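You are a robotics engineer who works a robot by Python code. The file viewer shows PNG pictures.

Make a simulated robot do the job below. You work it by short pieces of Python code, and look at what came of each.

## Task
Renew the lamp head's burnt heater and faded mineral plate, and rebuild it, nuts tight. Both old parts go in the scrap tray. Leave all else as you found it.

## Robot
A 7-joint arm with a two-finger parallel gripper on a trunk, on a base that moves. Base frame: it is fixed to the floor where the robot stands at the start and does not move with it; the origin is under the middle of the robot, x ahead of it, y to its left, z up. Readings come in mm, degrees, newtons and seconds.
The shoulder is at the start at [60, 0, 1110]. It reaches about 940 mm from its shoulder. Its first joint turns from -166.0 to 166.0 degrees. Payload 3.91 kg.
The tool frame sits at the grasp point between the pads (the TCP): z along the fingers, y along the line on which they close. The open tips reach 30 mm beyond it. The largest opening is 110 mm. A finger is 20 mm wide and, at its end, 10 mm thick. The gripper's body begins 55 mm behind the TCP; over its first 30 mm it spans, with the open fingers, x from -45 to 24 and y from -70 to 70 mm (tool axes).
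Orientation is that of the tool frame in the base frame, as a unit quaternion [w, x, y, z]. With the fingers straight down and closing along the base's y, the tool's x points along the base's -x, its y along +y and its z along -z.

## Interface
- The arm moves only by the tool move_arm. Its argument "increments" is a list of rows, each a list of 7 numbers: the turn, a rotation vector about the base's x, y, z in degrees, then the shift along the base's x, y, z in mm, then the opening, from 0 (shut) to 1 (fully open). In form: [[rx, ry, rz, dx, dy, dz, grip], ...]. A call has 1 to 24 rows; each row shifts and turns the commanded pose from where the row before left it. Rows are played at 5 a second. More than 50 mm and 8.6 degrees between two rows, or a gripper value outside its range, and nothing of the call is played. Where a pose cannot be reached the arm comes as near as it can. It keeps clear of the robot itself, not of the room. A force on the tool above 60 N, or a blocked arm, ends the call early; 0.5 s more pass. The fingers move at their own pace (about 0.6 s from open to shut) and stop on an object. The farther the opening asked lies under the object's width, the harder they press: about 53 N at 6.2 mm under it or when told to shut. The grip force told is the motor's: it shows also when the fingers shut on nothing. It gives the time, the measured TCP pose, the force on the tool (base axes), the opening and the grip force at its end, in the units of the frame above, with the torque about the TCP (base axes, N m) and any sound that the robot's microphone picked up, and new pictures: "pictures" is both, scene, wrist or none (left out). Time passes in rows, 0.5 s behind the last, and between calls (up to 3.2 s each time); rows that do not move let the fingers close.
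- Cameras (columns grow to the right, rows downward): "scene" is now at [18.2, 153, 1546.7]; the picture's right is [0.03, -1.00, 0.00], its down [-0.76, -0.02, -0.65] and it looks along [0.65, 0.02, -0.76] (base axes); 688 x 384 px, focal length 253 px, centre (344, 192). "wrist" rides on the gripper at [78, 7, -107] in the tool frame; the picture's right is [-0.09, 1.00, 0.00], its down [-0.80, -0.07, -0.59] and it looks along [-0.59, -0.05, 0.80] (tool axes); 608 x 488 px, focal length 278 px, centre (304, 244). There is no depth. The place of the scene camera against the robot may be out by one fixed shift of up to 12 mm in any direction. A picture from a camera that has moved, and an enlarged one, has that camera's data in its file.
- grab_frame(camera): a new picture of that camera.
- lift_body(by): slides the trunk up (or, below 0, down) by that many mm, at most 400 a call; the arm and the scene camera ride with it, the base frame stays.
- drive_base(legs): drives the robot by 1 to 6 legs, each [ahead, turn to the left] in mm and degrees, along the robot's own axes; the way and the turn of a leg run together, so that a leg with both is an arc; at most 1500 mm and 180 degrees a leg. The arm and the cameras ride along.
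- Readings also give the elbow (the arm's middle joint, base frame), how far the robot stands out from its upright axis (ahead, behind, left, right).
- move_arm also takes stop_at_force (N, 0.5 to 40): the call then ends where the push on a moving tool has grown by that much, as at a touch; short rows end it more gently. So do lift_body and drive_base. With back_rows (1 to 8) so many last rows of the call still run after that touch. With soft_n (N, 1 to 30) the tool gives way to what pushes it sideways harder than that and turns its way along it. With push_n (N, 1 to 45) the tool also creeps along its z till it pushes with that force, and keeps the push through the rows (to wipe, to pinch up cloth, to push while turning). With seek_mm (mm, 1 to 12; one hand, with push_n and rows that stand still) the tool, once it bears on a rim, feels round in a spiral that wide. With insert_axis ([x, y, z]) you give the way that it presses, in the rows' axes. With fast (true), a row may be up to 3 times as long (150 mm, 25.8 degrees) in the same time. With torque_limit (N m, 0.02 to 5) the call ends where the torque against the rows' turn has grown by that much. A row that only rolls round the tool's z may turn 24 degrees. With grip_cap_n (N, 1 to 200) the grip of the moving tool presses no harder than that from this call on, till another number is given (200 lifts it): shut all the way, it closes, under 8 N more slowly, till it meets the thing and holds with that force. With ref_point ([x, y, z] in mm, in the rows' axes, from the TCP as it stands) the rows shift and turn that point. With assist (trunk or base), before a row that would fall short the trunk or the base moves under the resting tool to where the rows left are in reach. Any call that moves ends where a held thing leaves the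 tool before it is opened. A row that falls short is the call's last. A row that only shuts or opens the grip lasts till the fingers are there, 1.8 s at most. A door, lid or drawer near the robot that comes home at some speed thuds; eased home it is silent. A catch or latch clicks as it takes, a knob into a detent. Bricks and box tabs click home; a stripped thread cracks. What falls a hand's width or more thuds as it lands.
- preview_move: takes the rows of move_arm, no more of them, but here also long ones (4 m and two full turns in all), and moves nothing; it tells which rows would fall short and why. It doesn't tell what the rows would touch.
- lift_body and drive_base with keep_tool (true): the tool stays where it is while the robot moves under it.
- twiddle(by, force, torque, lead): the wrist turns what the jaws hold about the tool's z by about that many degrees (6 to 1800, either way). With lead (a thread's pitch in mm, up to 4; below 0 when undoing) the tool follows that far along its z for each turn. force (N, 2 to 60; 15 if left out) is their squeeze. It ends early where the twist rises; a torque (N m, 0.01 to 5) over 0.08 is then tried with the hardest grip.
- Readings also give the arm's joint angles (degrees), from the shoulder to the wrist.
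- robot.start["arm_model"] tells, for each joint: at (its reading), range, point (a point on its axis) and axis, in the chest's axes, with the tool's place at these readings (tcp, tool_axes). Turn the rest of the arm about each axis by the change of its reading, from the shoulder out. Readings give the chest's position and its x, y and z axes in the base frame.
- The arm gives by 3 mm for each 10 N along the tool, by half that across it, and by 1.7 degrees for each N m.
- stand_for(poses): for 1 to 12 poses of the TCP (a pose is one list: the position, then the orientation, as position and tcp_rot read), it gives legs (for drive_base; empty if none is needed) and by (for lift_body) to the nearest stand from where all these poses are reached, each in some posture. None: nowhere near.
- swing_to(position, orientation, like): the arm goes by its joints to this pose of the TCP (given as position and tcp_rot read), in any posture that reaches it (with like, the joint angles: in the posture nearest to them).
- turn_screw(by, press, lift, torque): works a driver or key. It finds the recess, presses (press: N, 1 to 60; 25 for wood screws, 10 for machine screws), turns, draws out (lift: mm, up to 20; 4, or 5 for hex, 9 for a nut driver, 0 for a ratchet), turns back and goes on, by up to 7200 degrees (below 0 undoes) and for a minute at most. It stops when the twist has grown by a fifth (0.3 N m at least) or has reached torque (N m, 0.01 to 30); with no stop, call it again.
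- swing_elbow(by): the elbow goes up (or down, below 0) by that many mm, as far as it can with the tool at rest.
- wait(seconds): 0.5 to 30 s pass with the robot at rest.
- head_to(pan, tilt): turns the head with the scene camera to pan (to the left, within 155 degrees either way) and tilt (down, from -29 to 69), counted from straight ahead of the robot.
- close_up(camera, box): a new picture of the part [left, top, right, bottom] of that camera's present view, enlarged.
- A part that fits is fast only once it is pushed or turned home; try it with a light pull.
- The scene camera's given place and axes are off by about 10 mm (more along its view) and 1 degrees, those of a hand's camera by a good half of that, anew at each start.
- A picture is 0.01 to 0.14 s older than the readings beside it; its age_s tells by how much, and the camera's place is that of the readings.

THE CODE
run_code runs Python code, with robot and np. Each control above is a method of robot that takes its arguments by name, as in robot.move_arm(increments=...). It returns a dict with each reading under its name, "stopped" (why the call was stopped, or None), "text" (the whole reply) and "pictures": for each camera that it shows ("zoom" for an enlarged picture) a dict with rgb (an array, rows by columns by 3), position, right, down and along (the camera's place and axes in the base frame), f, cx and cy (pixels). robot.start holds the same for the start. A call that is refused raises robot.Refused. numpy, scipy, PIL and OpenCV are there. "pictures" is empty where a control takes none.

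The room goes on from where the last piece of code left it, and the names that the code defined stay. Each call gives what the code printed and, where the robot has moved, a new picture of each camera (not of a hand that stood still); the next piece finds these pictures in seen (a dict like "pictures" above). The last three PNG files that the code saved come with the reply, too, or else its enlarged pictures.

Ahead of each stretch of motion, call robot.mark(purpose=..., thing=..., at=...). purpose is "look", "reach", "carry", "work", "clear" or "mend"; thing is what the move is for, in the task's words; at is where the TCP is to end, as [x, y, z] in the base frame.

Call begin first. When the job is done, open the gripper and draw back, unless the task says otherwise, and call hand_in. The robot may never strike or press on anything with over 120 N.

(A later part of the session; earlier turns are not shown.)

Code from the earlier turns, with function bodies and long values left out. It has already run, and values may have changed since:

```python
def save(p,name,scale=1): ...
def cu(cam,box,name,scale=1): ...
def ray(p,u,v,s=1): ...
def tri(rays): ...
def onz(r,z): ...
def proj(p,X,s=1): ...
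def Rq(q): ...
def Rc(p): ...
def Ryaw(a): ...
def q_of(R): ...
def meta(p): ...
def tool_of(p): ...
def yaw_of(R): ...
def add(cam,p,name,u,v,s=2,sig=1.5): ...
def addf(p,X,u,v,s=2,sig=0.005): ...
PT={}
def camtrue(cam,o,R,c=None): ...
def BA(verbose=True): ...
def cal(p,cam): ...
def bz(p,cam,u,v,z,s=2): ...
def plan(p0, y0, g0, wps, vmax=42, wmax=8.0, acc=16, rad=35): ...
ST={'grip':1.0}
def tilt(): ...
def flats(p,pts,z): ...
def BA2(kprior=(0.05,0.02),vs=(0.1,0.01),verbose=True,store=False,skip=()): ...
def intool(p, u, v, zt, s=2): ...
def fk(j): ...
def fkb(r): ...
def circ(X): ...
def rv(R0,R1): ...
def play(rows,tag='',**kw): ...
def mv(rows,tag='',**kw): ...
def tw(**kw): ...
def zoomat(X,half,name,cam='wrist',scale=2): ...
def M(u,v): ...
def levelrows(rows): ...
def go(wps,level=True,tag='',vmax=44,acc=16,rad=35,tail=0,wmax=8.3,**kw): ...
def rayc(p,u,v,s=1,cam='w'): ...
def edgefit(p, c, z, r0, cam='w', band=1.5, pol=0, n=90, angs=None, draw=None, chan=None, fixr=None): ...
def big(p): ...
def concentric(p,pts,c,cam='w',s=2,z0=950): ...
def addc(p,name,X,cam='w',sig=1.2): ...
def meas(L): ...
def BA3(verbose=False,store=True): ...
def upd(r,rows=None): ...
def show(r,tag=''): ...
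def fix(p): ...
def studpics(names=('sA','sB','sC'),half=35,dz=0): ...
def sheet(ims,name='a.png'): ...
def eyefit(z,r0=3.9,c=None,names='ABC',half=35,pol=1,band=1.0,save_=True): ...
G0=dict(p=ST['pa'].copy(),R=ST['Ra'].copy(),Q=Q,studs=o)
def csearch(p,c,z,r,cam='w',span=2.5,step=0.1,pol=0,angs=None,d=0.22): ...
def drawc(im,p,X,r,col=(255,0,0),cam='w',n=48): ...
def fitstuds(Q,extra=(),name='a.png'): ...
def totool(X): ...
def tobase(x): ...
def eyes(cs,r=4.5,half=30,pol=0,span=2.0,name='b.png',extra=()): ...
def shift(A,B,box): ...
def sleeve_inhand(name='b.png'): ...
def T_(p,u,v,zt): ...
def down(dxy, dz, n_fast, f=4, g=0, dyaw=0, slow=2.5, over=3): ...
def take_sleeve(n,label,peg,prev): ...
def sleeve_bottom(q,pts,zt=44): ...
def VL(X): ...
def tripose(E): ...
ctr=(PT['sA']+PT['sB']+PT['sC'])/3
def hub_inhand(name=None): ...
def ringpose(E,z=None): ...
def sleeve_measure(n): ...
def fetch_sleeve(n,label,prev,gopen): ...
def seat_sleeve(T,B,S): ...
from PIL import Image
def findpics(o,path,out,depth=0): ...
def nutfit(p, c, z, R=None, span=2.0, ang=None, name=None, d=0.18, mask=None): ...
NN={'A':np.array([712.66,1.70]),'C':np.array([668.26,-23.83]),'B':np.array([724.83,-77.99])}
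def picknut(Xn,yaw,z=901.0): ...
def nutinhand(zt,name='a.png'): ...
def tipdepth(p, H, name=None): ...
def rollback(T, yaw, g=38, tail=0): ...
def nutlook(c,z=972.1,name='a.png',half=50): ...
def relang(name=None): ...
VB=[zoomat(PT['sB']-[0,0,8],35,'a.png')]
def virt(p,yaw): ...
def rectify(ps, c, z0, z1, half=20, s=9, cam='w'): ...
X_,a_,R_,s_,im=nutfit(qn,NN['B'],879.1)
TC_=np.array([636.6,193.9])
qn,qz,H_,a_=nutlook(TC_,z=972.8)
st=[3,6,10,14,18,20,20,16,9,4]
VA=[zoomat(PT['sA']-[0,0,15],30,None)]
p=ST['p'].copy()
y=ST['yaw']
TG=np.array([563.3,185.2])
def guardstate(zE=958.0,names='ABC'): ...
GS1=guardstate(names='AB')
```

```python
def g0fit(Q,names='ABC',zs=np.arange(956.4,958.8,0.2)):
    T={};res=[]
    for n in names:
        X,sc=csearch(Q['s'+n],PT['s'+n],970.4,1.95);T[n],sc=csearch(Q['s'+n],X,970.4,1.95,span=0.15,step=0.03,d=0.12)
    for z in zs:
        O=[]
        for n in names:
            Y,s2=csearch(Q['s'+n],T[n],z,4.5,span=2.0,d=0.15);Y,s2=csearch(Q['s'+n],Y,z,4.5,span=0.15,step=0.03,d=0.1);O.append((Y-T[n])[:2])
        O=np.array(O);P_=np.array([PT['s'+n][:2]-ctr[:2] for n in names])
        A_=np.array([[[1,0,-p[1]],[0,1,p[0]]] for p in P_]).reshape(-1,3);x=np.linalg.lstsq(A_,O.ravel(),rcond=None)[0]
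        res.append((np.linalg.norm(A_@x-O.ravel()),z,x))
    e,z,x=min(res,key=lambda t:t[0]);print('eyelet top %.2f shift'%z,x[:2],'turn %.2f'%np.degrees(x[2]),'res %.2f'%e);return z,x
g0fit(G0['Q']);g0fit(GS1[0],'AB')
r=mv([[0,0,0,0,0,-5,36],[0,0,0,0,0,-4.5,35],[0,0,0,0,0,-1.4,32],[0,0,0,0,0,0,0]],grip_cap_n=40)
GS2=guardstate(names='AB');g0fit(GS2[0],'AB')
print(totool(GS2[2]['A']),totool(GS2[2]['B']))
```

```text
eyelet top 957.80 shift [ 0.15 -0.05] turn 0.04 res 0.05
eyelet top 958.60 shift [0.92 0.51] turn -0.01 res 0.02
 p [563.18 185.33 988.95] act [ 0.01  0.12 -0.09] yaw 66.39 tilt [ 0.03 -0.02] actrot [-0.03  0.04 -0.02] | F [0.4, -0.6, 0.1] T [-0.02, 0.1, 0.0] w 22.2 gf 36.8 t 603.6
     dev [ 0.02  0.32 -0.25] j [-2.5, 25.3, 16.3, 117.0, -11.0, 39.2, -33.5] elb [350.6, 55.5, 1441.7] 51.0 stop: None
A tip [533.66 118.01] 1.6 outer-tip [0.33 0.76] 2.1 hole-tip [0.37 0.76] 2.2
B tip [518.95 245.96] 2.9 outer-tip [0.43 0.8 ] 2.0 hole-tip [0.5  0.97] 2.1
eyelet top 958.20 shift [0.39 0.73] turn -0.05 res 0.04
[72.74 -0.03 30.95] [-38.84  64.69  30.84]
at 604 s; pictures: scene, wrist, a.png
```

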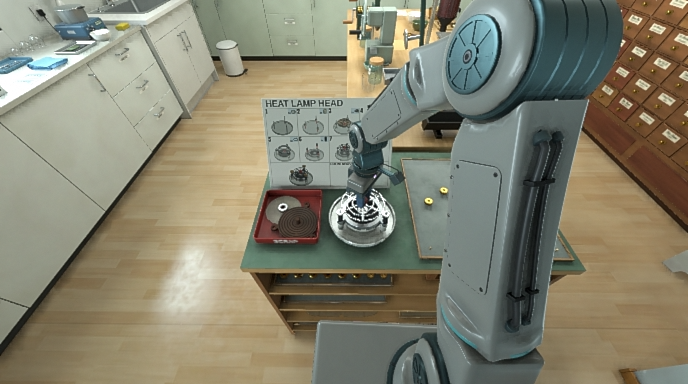

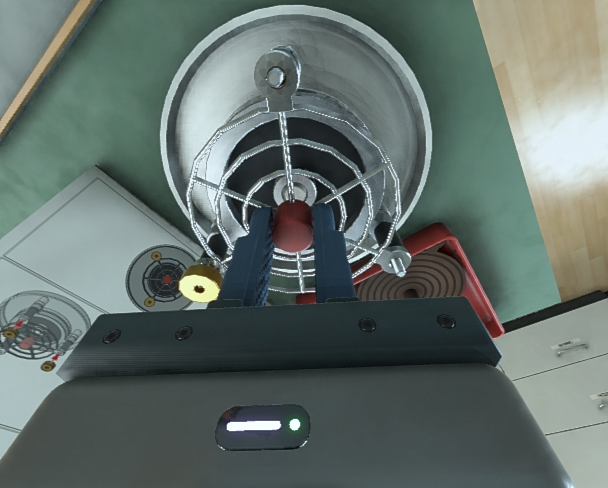

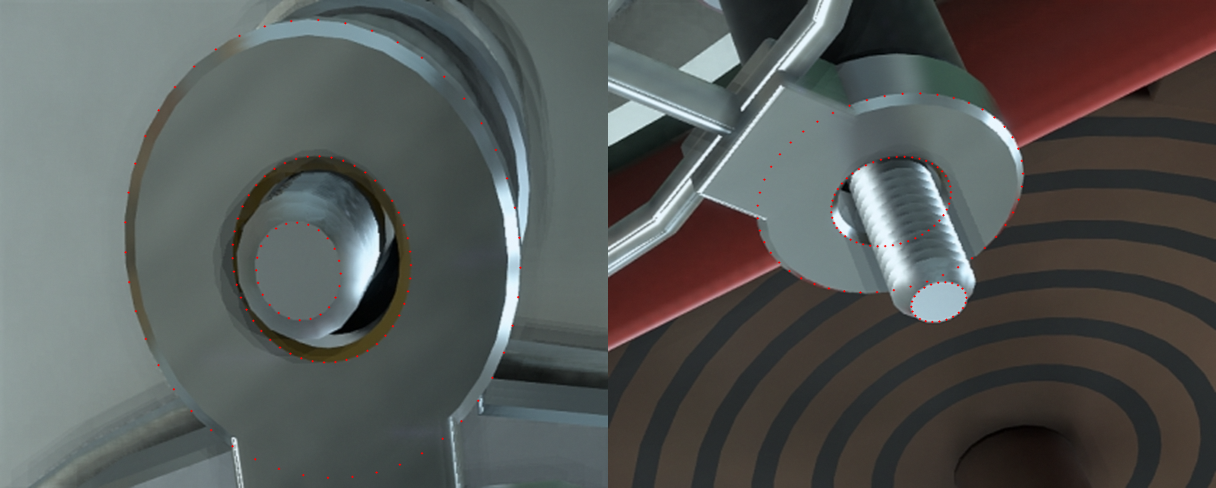

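```python
r=mv([[0,0,0.04,-0.35,-0.8,0,0],[0,0,0,0,0,-0.8,0],[0,0,0,0,0,-0.9,0],[0,0,0,0,0,0,0],[0,0,0,0,0,0,0]])
GS3=guardstate(names='AB');g0fit(GS3[0],'AB',zs=np.arange(957.0,958.8,0.1))
```

```text
p [562.8  184.37 987.48] act [-0.04 -0.25  0.36] yaw 66.40 tilt [ 0.03 -0.01] actrot [-0.01 -0.02 -0.05] | F [-0.11, -0.75, 1.75] T [-0.03, -0.01, 0.0] w 22.2 gf 36.3 t 604.6
     dev [-0.1  -0.63  0.91] j [-2.4, 25.2, 16.3, 117.2, -11.0, 39.0, -33.5] elb [350.6, 55.5, 1441.7] 51.0 stop: None
A tip [533.83 117.54] 1.6 outer-tip [-0.46 -0.2 ] 1.8 hole-tip [-0.3  -0.11] 2.0
B tip [519.31 244.77] 2.9 outer-tip [-0.27 -0.43] 2.0 hole-tip [-0.26 -0.23] 2.2
eyelet top 957.90 shift [-0.28 -0.13] turn -0.02 res 0.02
at 605 s; pictures: scene, wrist, a.png
```

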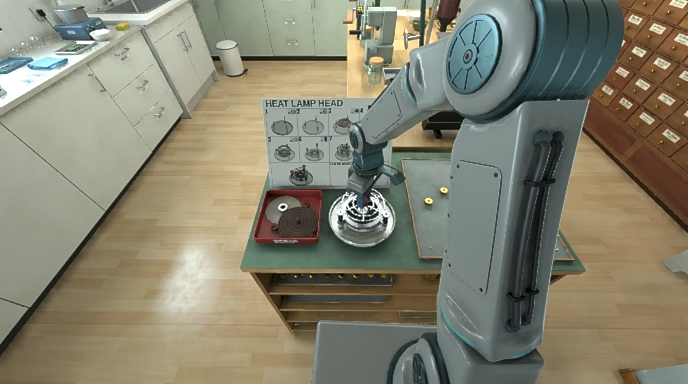

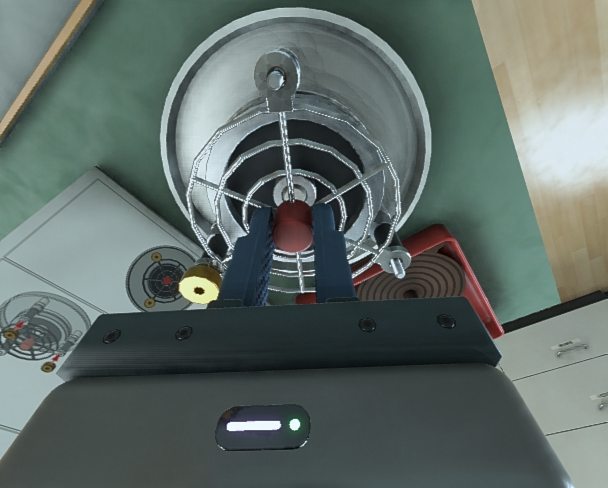

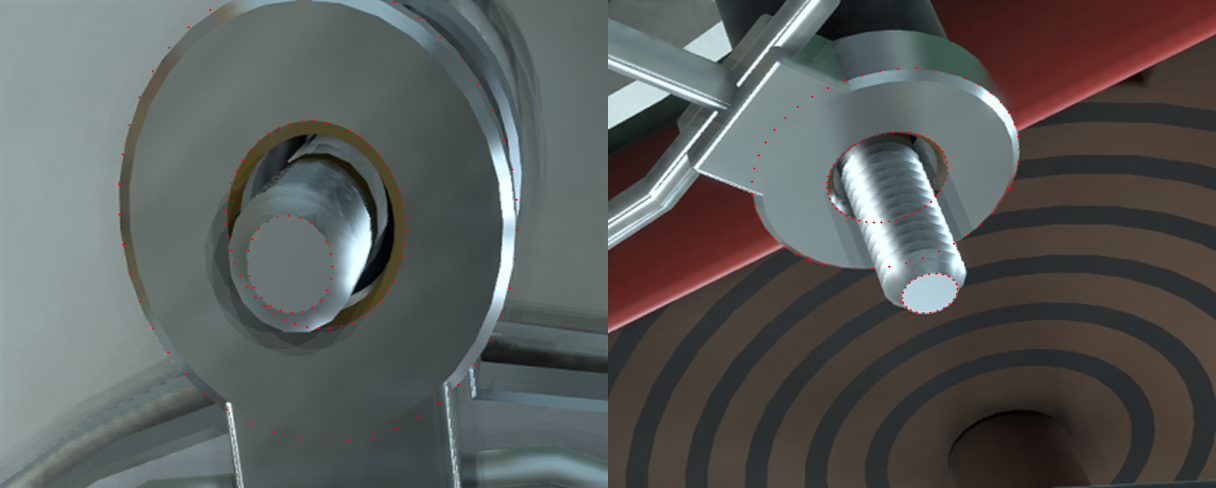

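```python
p=ST['p'].copy();y=ST['yaw']
robot.mark(purpose='clear',thing='wire guard',at=[p[0],p[1],1018])
r=mv([[0,0,0,0,0,0,36]])
GS4=guardstate(names='AB');z,x=g0fit(GS4[0],'AB',zs=np.arange(957.0,958.8,0.1))
if z<958.15:
    TC_=np.array([636.8,193.7])
    robot.mark(purpose='reach',thing='first brass nut',at=[*TC_,993.6])
    r=go([([p[0],p[1],1018],y+6,37),([*TC_,1020],128,38),([*TC_,1004],134.8,38)],rad=12,acc=13,vmax=40)
    qn,qz,H_,a_=nutlook(TC_,z=973.1,name='b.png')
```

```text
p [562.72 184.36 987.55] act [-0.15 -0.02  0.11] yaw 66.40 tilt [ 0.04 -0.01] actrot [-0.02  0.01 -0.01] | F [-0.17, 0.19, 2.32] T [-0.03, 0.02, -0.02] w 36.5 gf 0.3 t 605.2
     dev [-0.36 -0.06  0.28] j [-2.5, 25.3, 16.3, 117.2, -11.0, 39.0, -33.5] elb [350.6, 55.5, 1441.7] 51.0 stop: None
A tip [533.8  117.54] 1.6 outer-tip [-0.23 -0.3 ] 1.8 hole-tip [-0.06 -0.23] 2.1
B tip [519.25 244.77] 3.0 outer-tip [-0.03 -0.54] 2.0 hole-tip [-0.07 -0.3 ] 2.2
eyelet top 957.90 shift [-0.05 -0.2 ] turn 0.02 res 0.02
 p [ 636.77  193.74 1003.93] act [-0.24  0.4  -0.64] yaw 134.80 tilt [-0. -0.] actrot [ 0.01  0.05 -0.08] | F [0.5, 0.1, -0.1] T [0.0, -0.02, 0.01] w 37.1 gf 0.0 t 608.0
     dev [-0.31  0.51 -0.82] j [9.4, 34.7, 31.0, 101.8, -22.5, 49.8, -95.8] elb [398.7, 24.1, 1409.2] 51.0 stop: None
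[635.78 193.3  973.1 ] corner 0.3 R 12.99 hole [635.76 193.5  973.  ] tool [-0.07  0.98 30.29] tip depth [3.37 3.05]
at 608 s; pictures: scene, wrist, a.png, b.png
```

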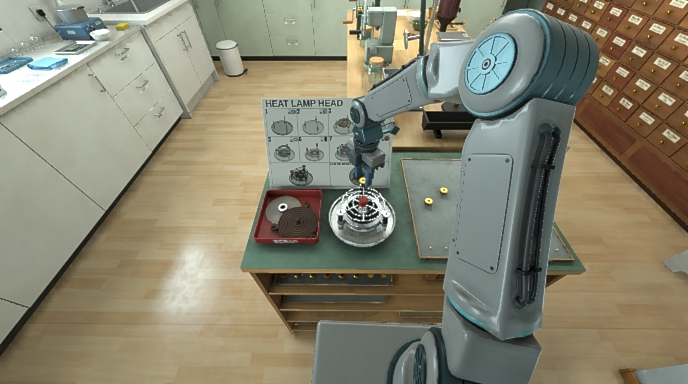

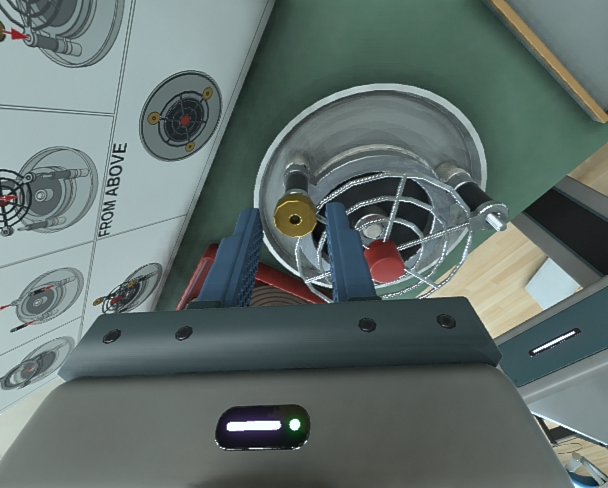

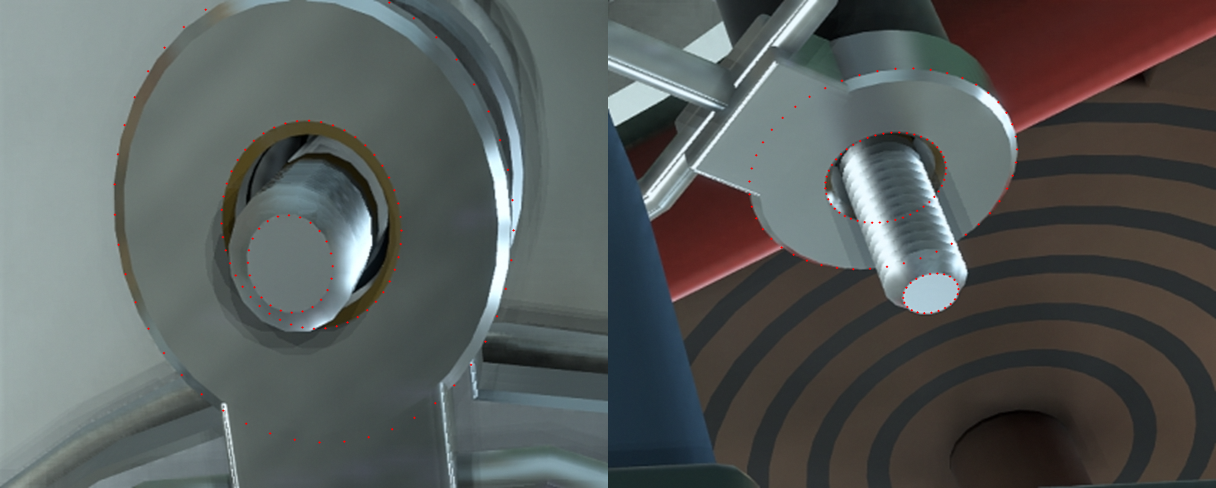

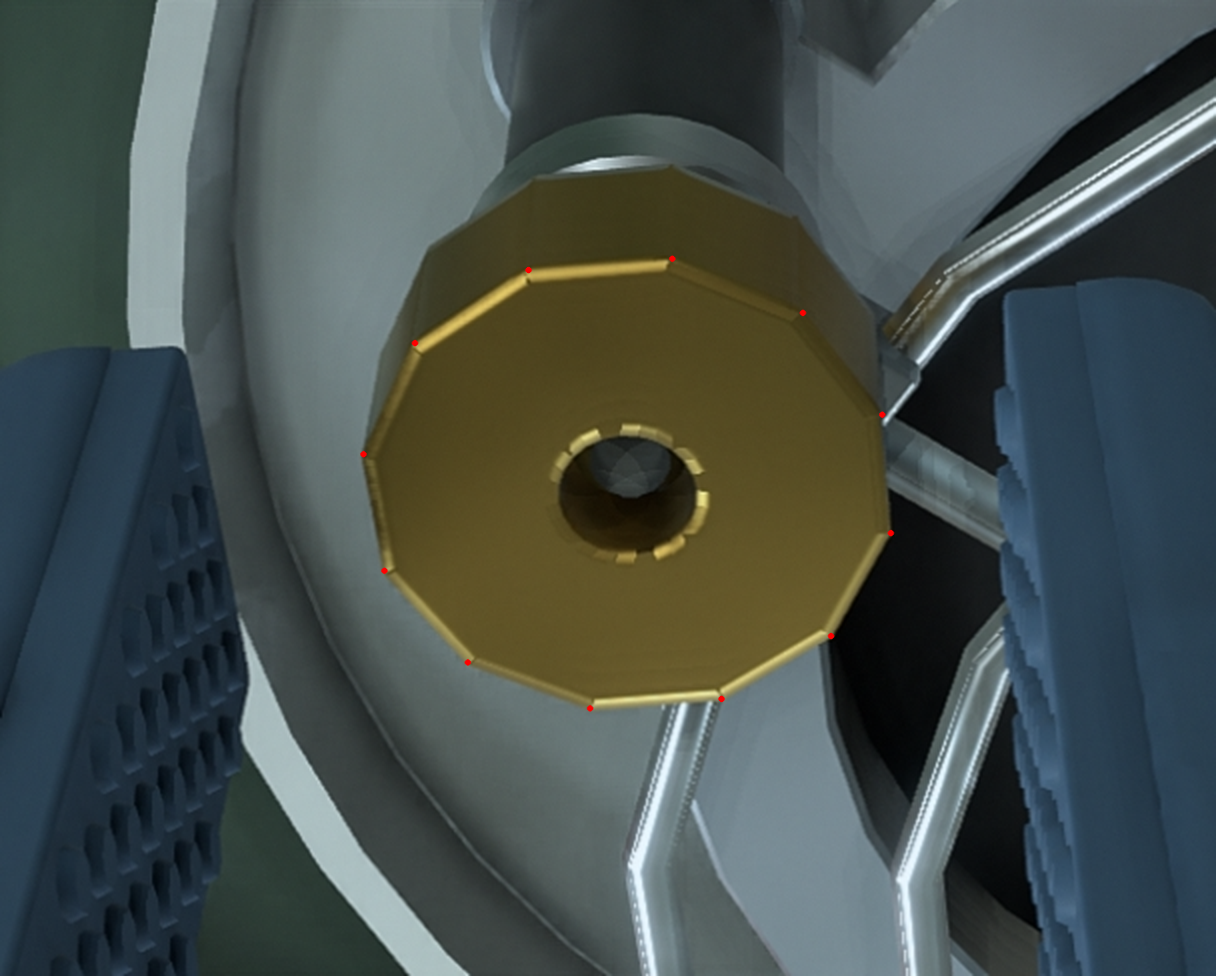

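```python
def ramp(total,vmax=23.5,acc=8):
    n=1
    while True:
        v=np.array([min(vmax,acc*(i+0.7),acc*(n-i-0.3)) for i in range(n)])
        if v.sum()>=abs(total): break
        n+=1
    return v/v.sum()*total
def stroke(deg,lim=0.15,pitch=1.0):
    return mv([[0,0,-a,0,0,-a/360*pitch,0] for a in ramp(deg)],torque_limit=lim)
def back(deg,g=36,close=True,**kw):
    rows=[[0,0,0,0,0,0,g]]+[[0,0,a,0,0,0,g] for a in ramp(deg,acc=10)]
    if close: rows+=[[0,0,0,0,0,0,0]]
    return mv(rows,**kw)
robot.mark(purpose='work',thing='first brass nut',at=[636.5,193.5,992.8])
r=mv([[0,0,0.5,-0.3,-0.3,-5,37],[0,0,0,0,0,-3.8,35],[0,0,0,0,0,-1.2,33],[0,0,0,0,0,0,0]],grip_cap_n=30)
relang()
r=stroke(240)
relang('a.png')
```

```text
p [636.54 193.6  993.96] act [0.11 0.24 0.05] yaw 135.31 tilt [ 0.01 -0.01] actrot [-0.03  0.02  0.04] | F [-1.4, 0.4, 0.5] T [-0.01, -0.01, 0.03] w 23.1 gf 26.7 t 609.8
     dev [0.28 0.61 0.12] j [9.1, 35.5, 30.7, 102.2, -23.3, 48.7, -95.8] elb [407.1, 22.3, 1403.7] 51.0 stop: None
nut corner 0.8, against the hand 0.4, apothem 12.55, tip depth 2.95
 p [636.42 193.55 993.22] act [-0.2  -0.08 -0.12] yaw -104.67 tilt [-0.01  0.04] actrot [ 0.02 -0.05  0.03] | F [-0.3, -1.5, 0.0] T [-0.05, 0.04, 0.03] w 22.5 gf 29.7 t 612.8
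     dev [-0.5 -0.2 -0.3] j [-34.1, 34.8, -27.3, 102.4, 20.7, 47.7, 108.5] elb [354.3, 159.6, 1405.7] 51.0 stop: None
nut corner 23.0, against the hand -7.3, apothem 12.60, tip depth 2.20
at 613 s; pictures: scene, wrist, a.png
```

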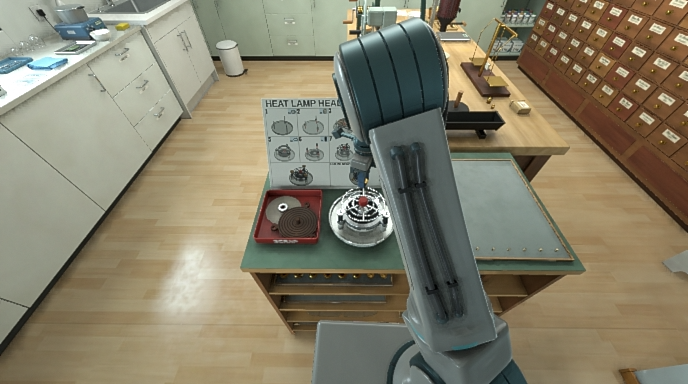

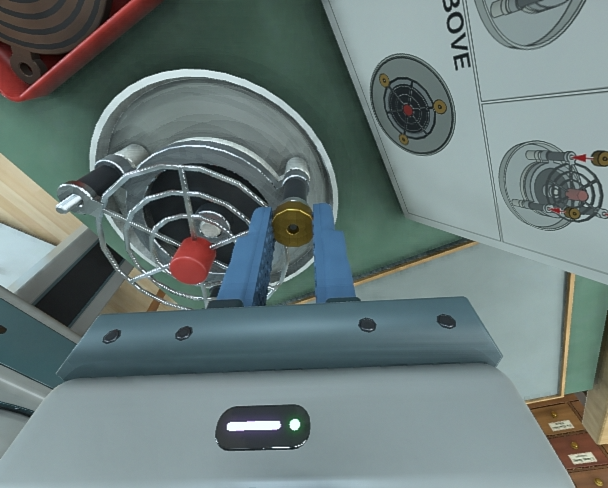

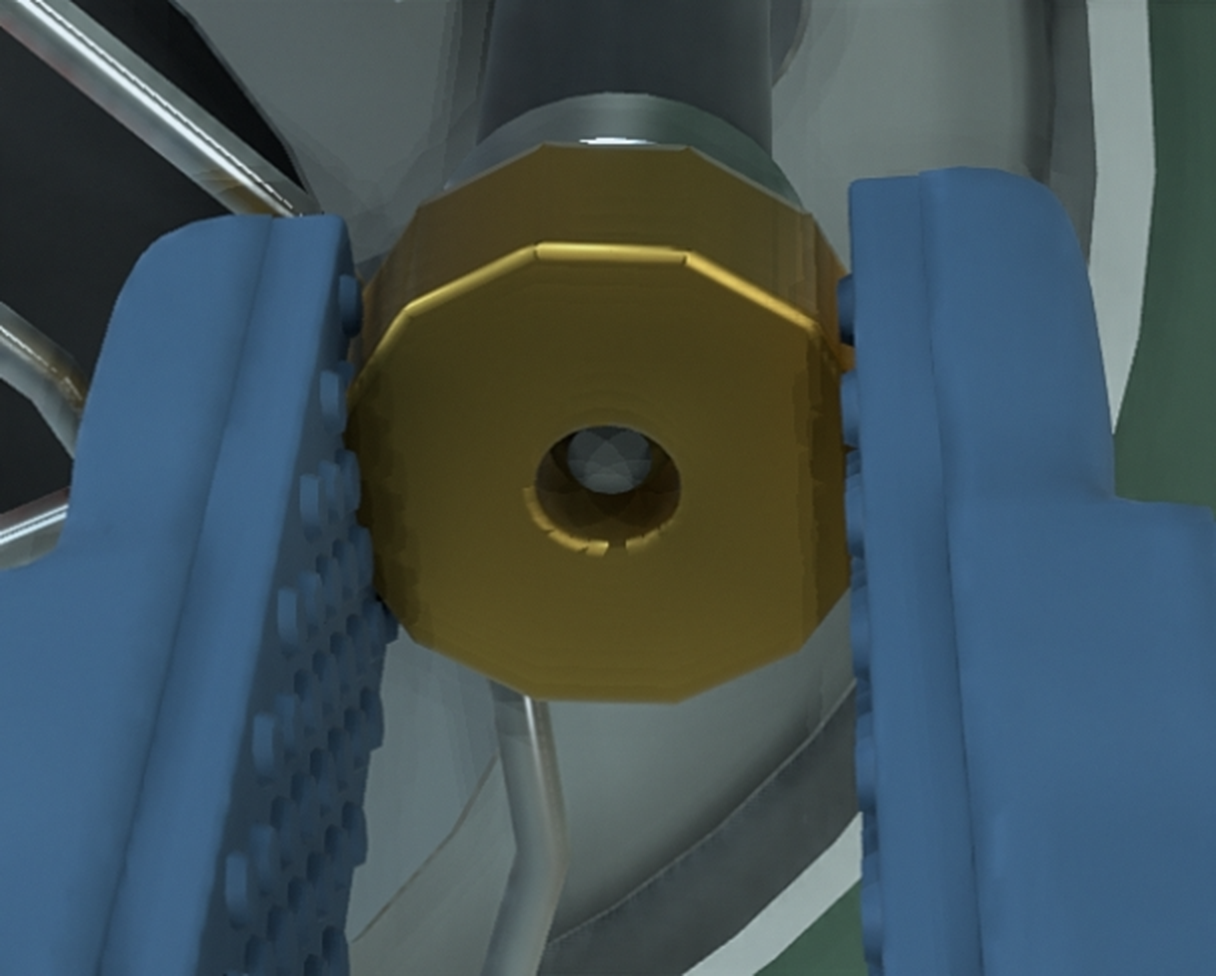

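```python
r=back(240)
relang()
rows=[[0,0,-a,0,0,-a/360,0] for a in [6,13,18,18,14,10,7,5]+[4]*16]
r=mv(rows,torque_limit=0.26)
print(r['ft_torque']);relang('a.png')
```

```text
p [636.43 193.64 993.2 ] act [ 0.01  0.16 -0.03] yaw 135.32 tilt [ 0.03 -0.03] actrot [ 0.01  0.05 -0.01] | F [-0.6, 0.6, 0.7] T [-0.01, 0.03, -0.02] w 23.8 gf 26.6 t 617.2
     dev [ 0.01  0.39 -0.08] j [9.5, 35.7, 31.1, 102.3, -23.6, 48.7, -95.5] elb [407.7, 20.2, 1400.1] 51.0 stop: None
nut corner 25.5, against the hand -4.8, apothem 12.50, tip depth 2.30
 p [636.37 193.57 992.71] act [-0.1  -0.13 -0.11] yaw -19.71 tilt [-0.02  0.01] actrot [-0.07  0.01 -0.08] | F [-0.3, -1.9, -0.2] T [0.05, 0.04, 0.04] w 22.5 gf 27.2 t 622.4
     dev [-0.23 -0.32 -0.28] j [-18.6, 32.2, -6.5, 102.4, 4.8, 45.7, 36.6] elb [372.5, 111.8, 1416.3] 51.0 stop: None
[0.05, 0.04, 0.04]
nut corner 2.8, against the hand 7.5, apothem 12.35, tip depth 1.55
at 622 s; pictures: scene, wrist, a.png
```

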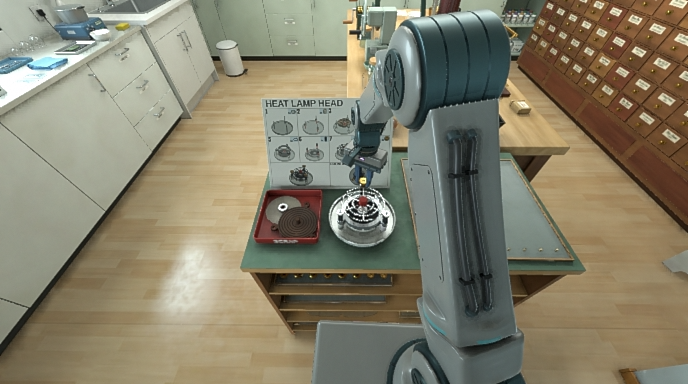

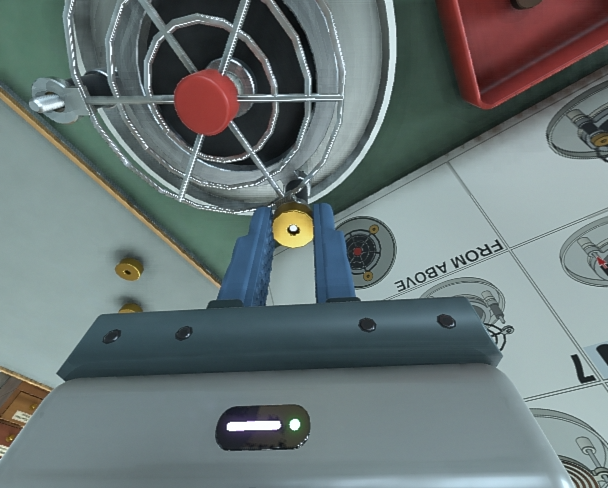

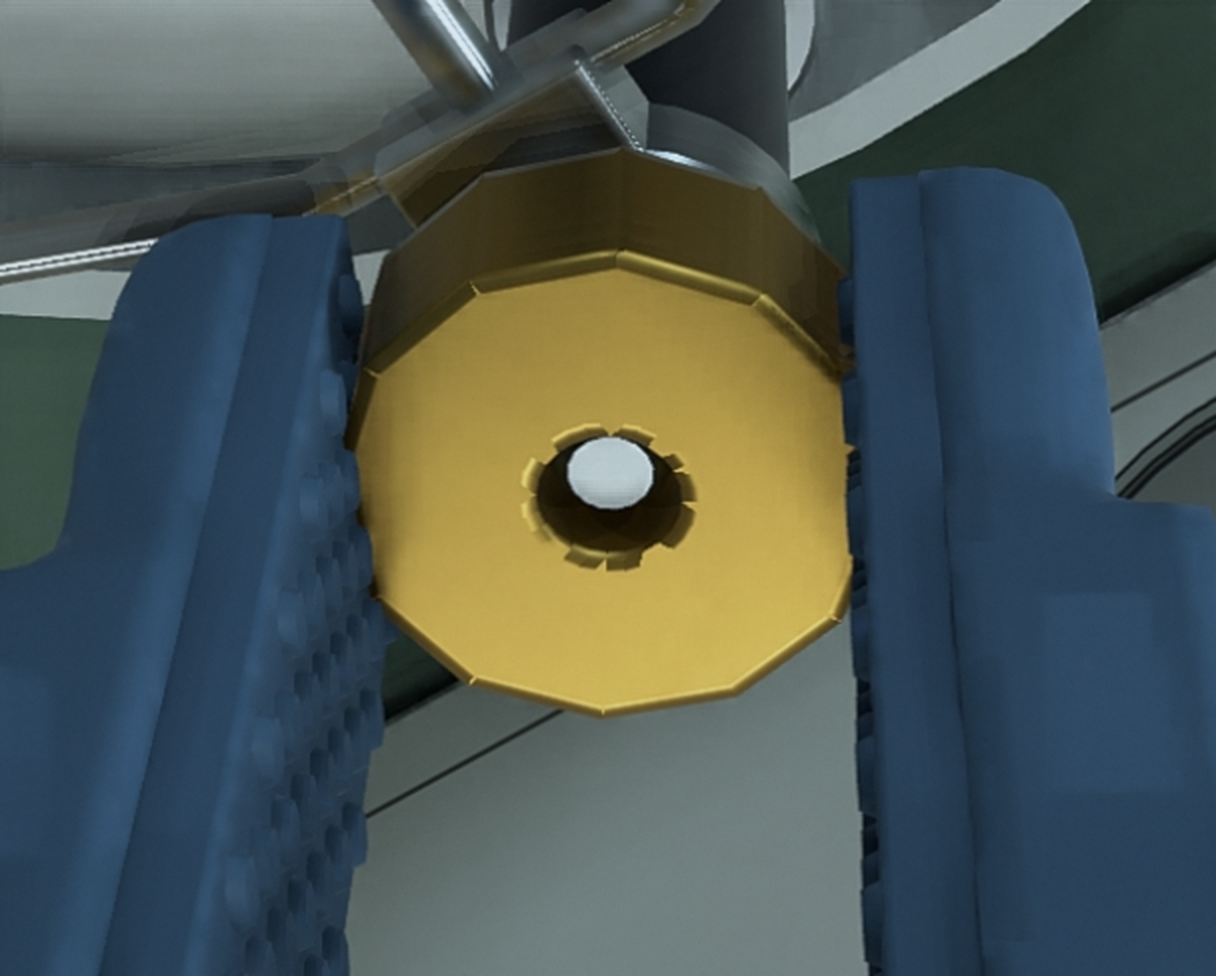

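```python
rows=[[0,0,-a,0,0,-a/360,0] for a in [2]+[3]*22]
r=mv(rows,torque_limit=0.24,grip_cap_n=45)
print(r['ft_torque'],r.get('sound'));relang('a.png')
```

```text
p [636.47 193.66 992.53] act [0.17 0.17 0.03] yaw -87.74 tilt [0.02 0.01] actrot [-0.03  0.03 -0.09] | F [0.4, -0.5, 1.1] T [0.05, -0.01, 0.09] w 22.0 gf 40.7 t 627.5
     dev [0.42 0.42 0.07] j [-30.9, 34.1, -23.0, 102.2, 17.3, 47.2, 94.5] elb [358.4, 149.0, 1409.2] 51.0 stop: None
[0.05, -0.01, 0.09] None
nut corner 27.2, against the hand 10.0, apothem 12.65, tip depth 1.55
at 627 s; pictures: scene, wrist, a.png
```

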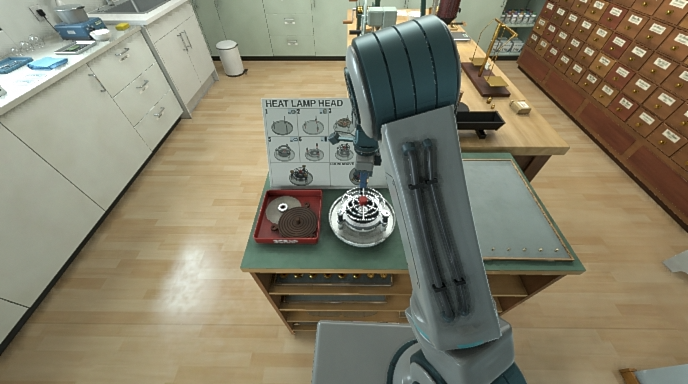

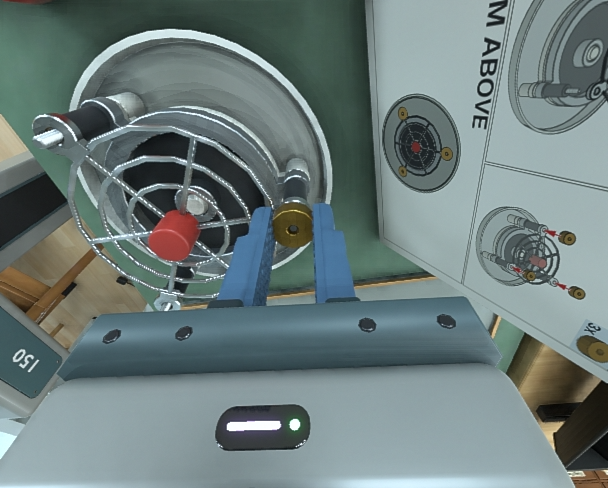

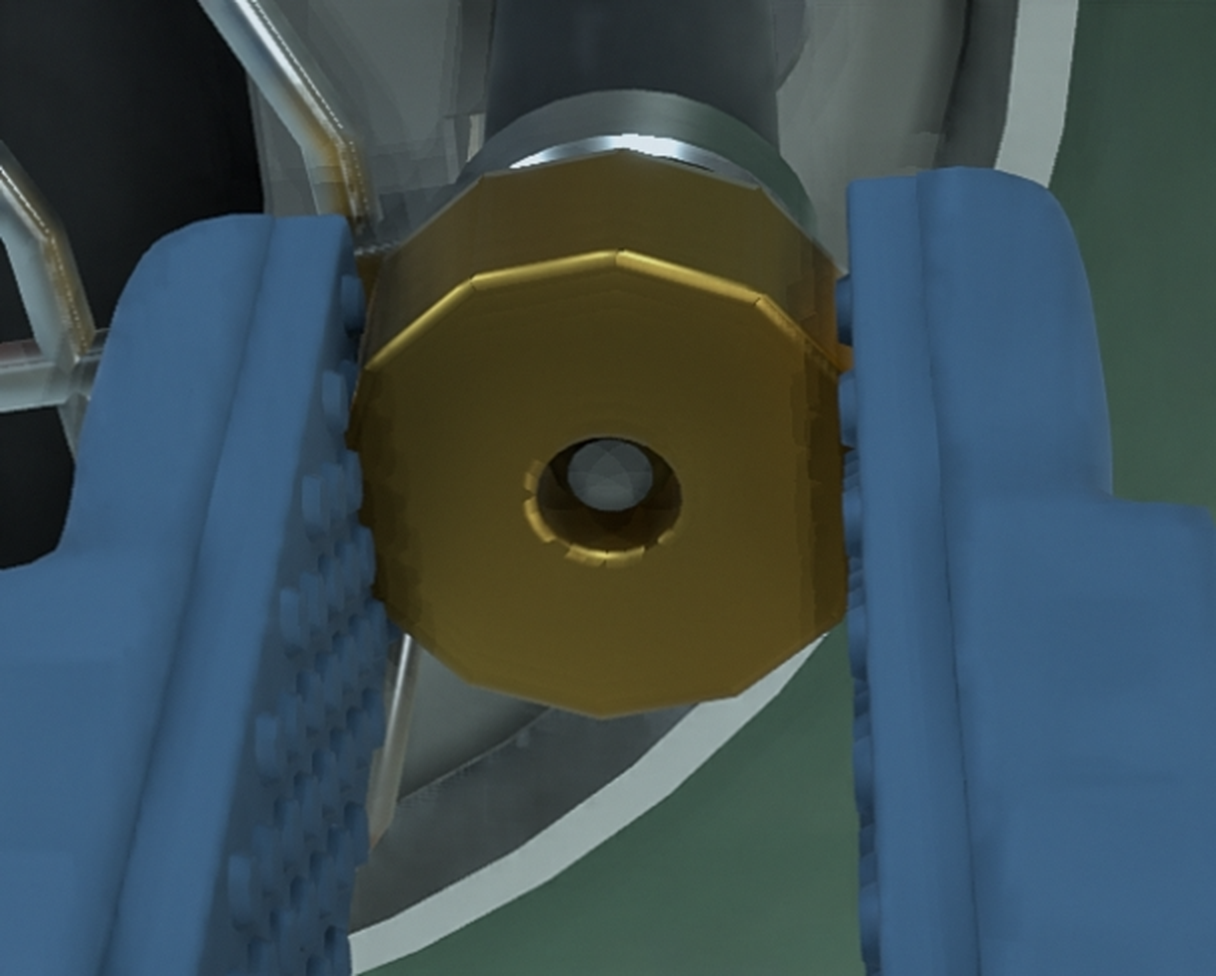

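```python
rows=[[0,0,-a,0,0,-a/360,0] for a in [2]+[3]*14]+[[0,0,0,0,0,0,0]]*2
r=mv(rows,torque_limit=0.16)
print(r['ft_torque'],[l for l in r['text'].split('\n') if 'sound' in l or 'hear' in l]);relang('a.png')
```

```text
p [636.5  193.63 992.38] act [ 0.06 -0.05 -0.06] yaw -131.78 tilt [ 0.01 -0.  ] actrot [ 0.02 -0.01 -0.1 ] | F [2.83, -0.44, 0.01] T [0.02, 0.03, 0.06] w 22.0 gf 41.2 t 630.9
     dev [ 0.14 -0.13 -0.16] j [-38.4, 36.4, -33.5, 102.3, 25.7, 49.1, 131.8] elb [350.3, 176.0, 1402.7] 51.0 stop: None
[0.02, 0.03, 0.06] []
nut corner 9.8, against the hand 6.5, apothem 12.70, tip depth 1.50
at 631 s; pictures: scene, wrist, a.png
```

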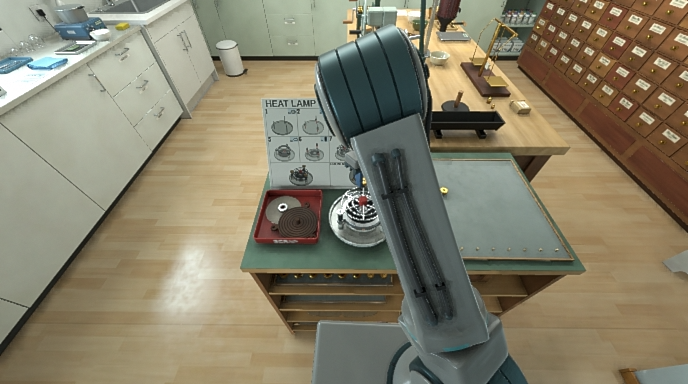

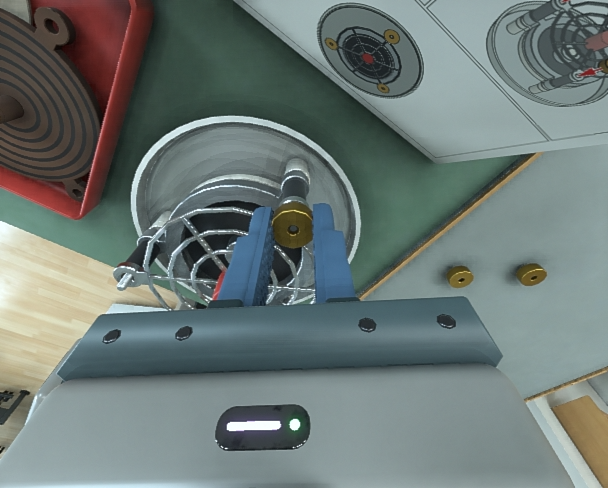

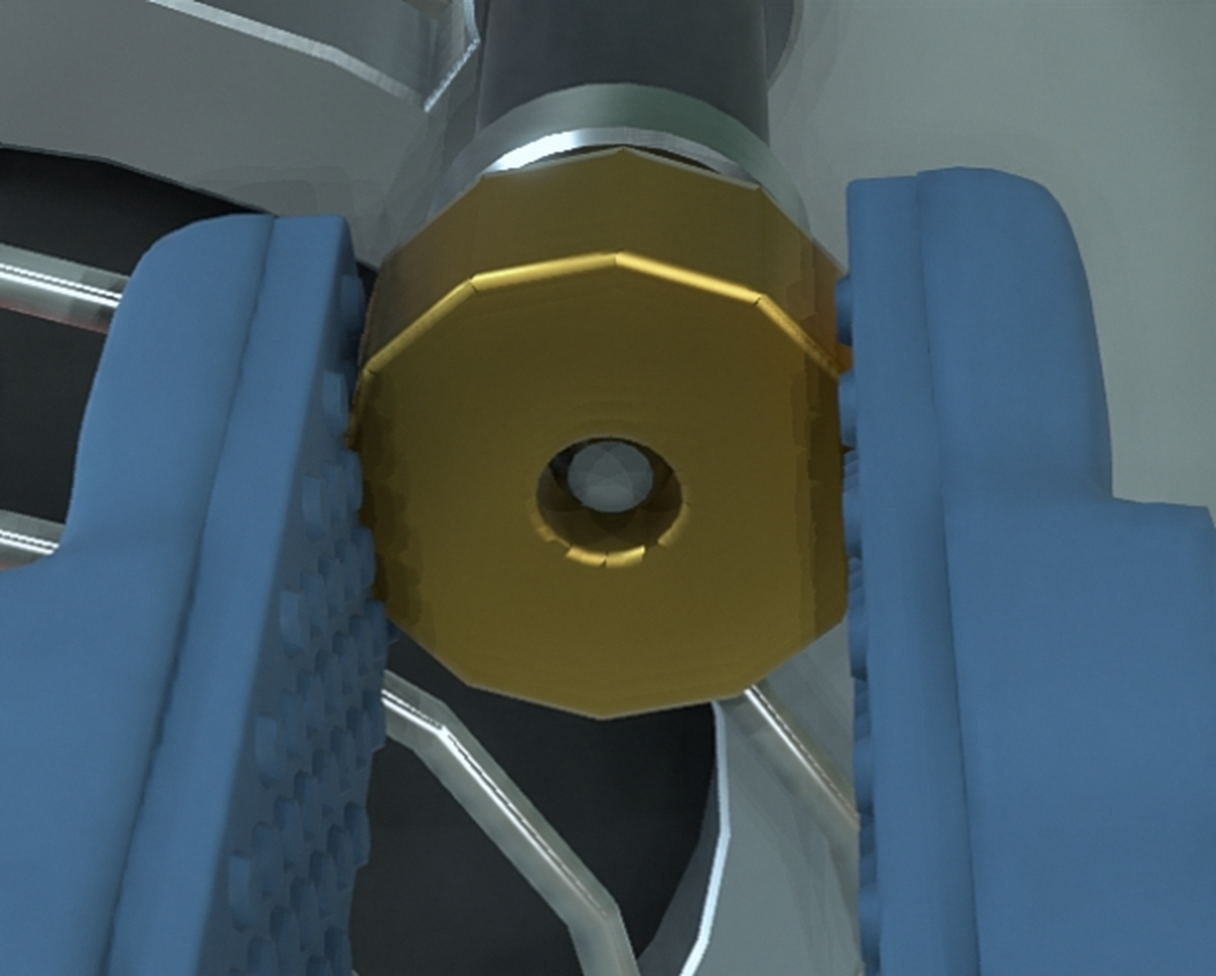

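```python
cB=PT['sB'][:2]+[-0.1,0.3]
V_=[zoomat(np.r_[cB,960],22,None),zoomat(np.r_[cB,915],22,None)]
Q_={'sB':V_[0]}
X,sc=csearch(V_[0],PT['sB'],970.4,1.95,span=3);X,sc=csearch(V_[0],X,970.4,1.95,span=0.15,step=0.03,d=0.12);print(X,sc)
im=big(V_[0]);drawc(im,V_[0],X,1.95,n=24)
best=max((csearch(V_[0],X,z,10.0,span=0.3,step=0.1,d=0.12,angs=np.arange(30,210,6))[1],z) for z in np.arange(955.5,962,0.1));print(best)
drawc(im,V_[0],np.r_[X[:2],957.3],10.0)
Image.fromarray(im).save('a.png')
Image.fromarray(rectify([ST['W'] if False else fix(ST['W']),V_[1],V_[0]],X,895,976,half=25,s=12)).save('b.png')
cu('scene',[325,185,365,248],'c.png',2)
```

```text
[519.29 244.6  970.4 ] 2.2038827015321902
(np.float64(2.123582277993397), np.float64(959.6000000000009))
elevation 42.2
at 631 s; pictures: a.png, b.png, c.png
```

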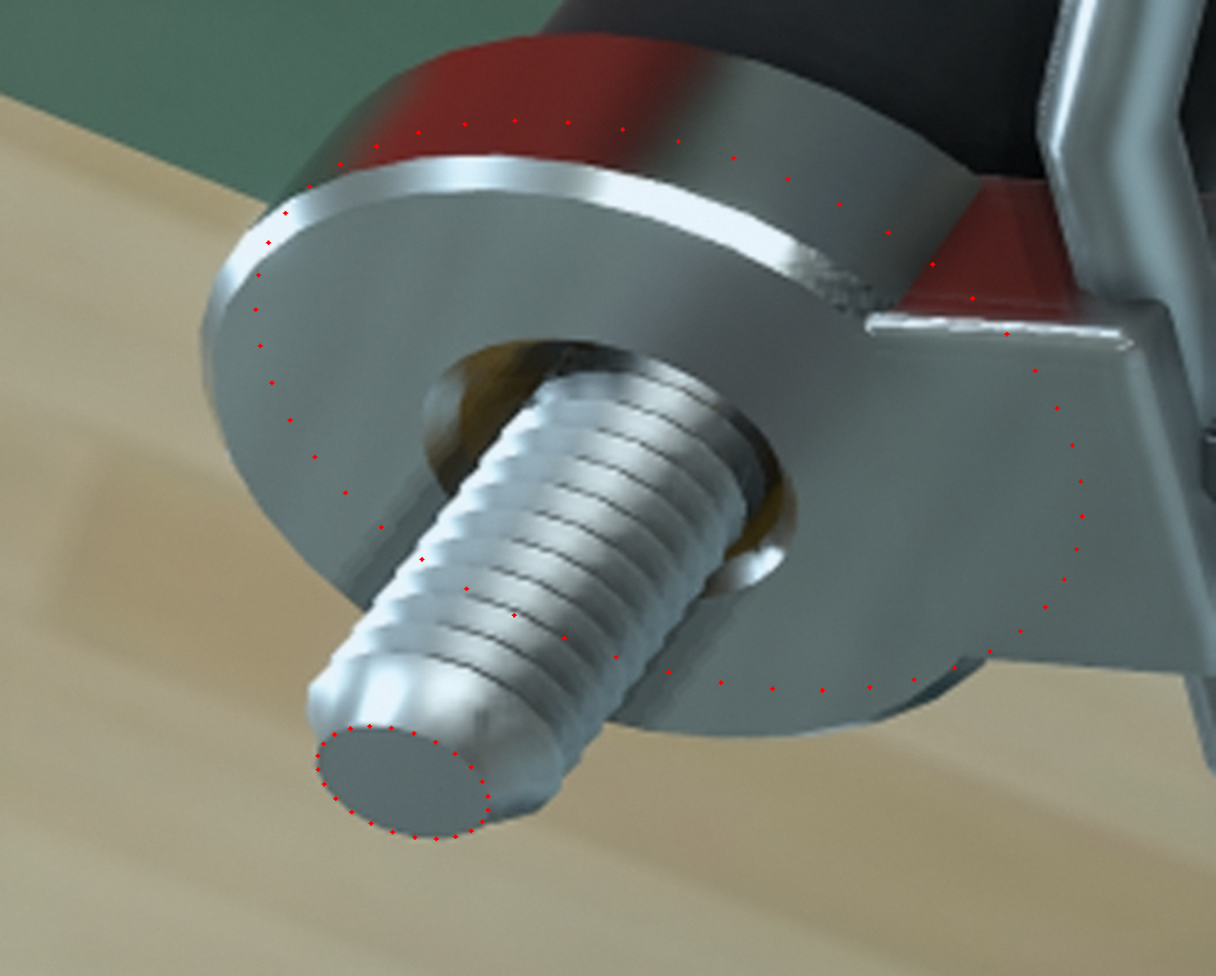

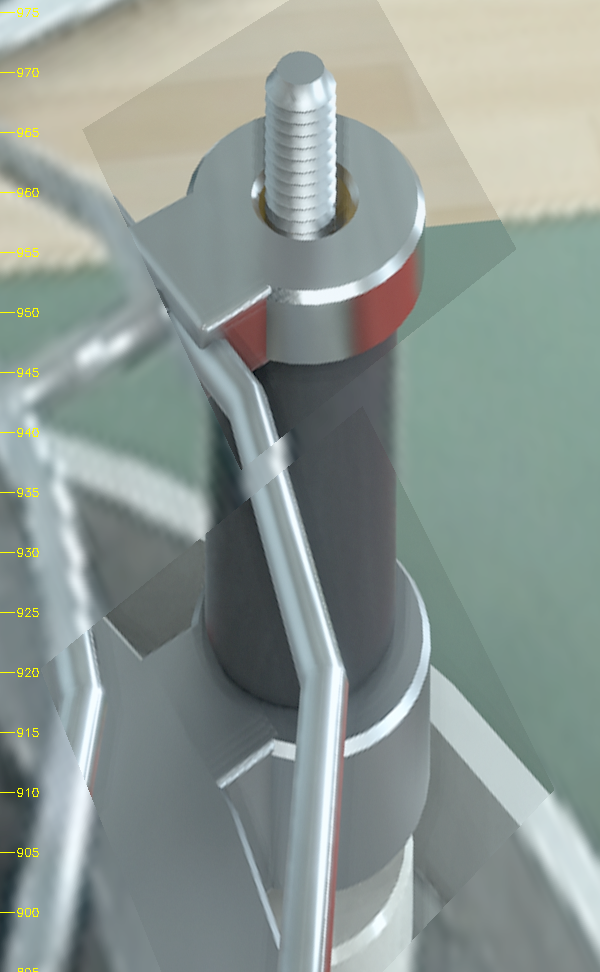

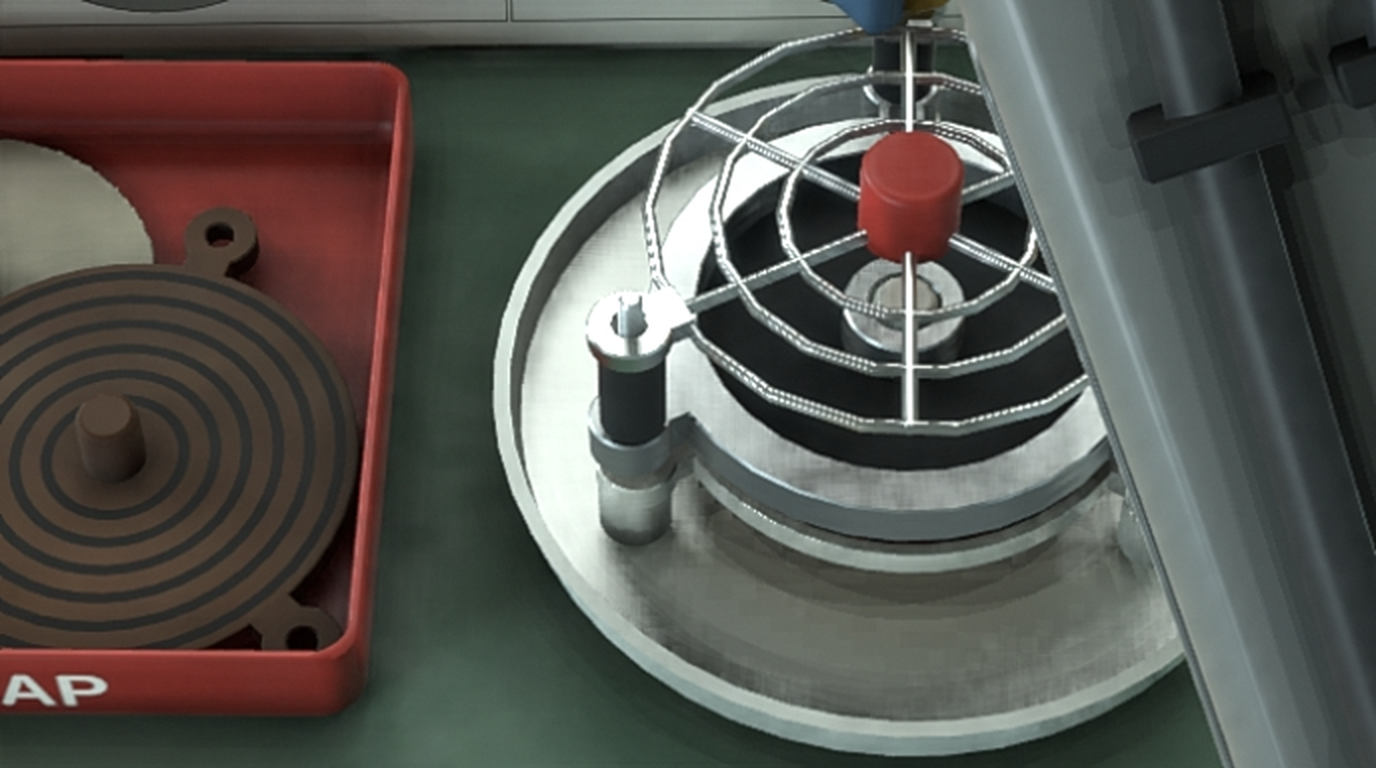

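```python
def postB(n='B',name='a.png',half=30):
    q=zoomat(PT['s'+n]-[0,0,7],half,None)
    X,sc=csearch(q,PT['s'+n],970.4,1.95,span=3);X,sc=csearch(q,X,970.4,1.95,span=0.15,step=0.03,d=0.12)
    Y,s2=csearch(q,X,957.3,10.0,span=3.0,d=0.15);Y,s2=csearch(q,Y,957.3,10.0,span=0.15,step=0.03,d=0.1)
    o=cal(q,'w')['position'];v=X[:2]-o[:2];t=(o[2]-957.3)/np.linalg.norm(v);v/=np.linalg.norm(v);d=(Y-X)[:2]
    im=big(q);drawc(im,q,X,1.95,n=24);drawc(im,q,Y,10.0)
    print(n,'tip',X[:2],'eyelet off',d,'across %.2f along %.2f = height %.2f if centred'%(d@[v[1],-v[0]],d@v,(d@v)*t),'scores %.1f %.1f'%(sc,s2))
    if name: Image.fromarray(im).save(name)
    return q,X,Y
robot.mark(purpose='mend',thing='first brass nut',at=[636.5,193.6,992.9])
r=mv([[0,0,a,0,0,a/360,0] for a in ramp(177,vmax=20,acc=6)],grip_cap_n=30)
relang('b.png');PB1=postB()
cu('scene',[325,172,400,248],'c.png',2)
```

```text
p [636.5  193.63 992.87] act [-0.15 -0.18  0.01] yaw 45.19 tilt [-0.02  0.02] actrot [ 0.03 -0.03 -0.07] | F [-0.4, -3.7, -1.8] T [0.06, -0.05, 0.07] w 22.1 gf 32.7 t 634.2
     dev [-0.16 -0.19  0.01] j [-6.4, 32.3, 9.5, 102.5, -7.0, 45.7, -18.7] elb [385.8, 73.6, 1416.2] 51.0 stop: None
nut corner 7.5, against the hand 7.3, apothem 12.30, tip depth 1.65
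B tip [518.98 245.51] eyelet off [-0.53  0.09] across -0.45 along 0.30 = height 0.38 if centred scores 2.2 1.8
at 634 s; pictures: scene, wrist, b.png, a.png, c.png
```

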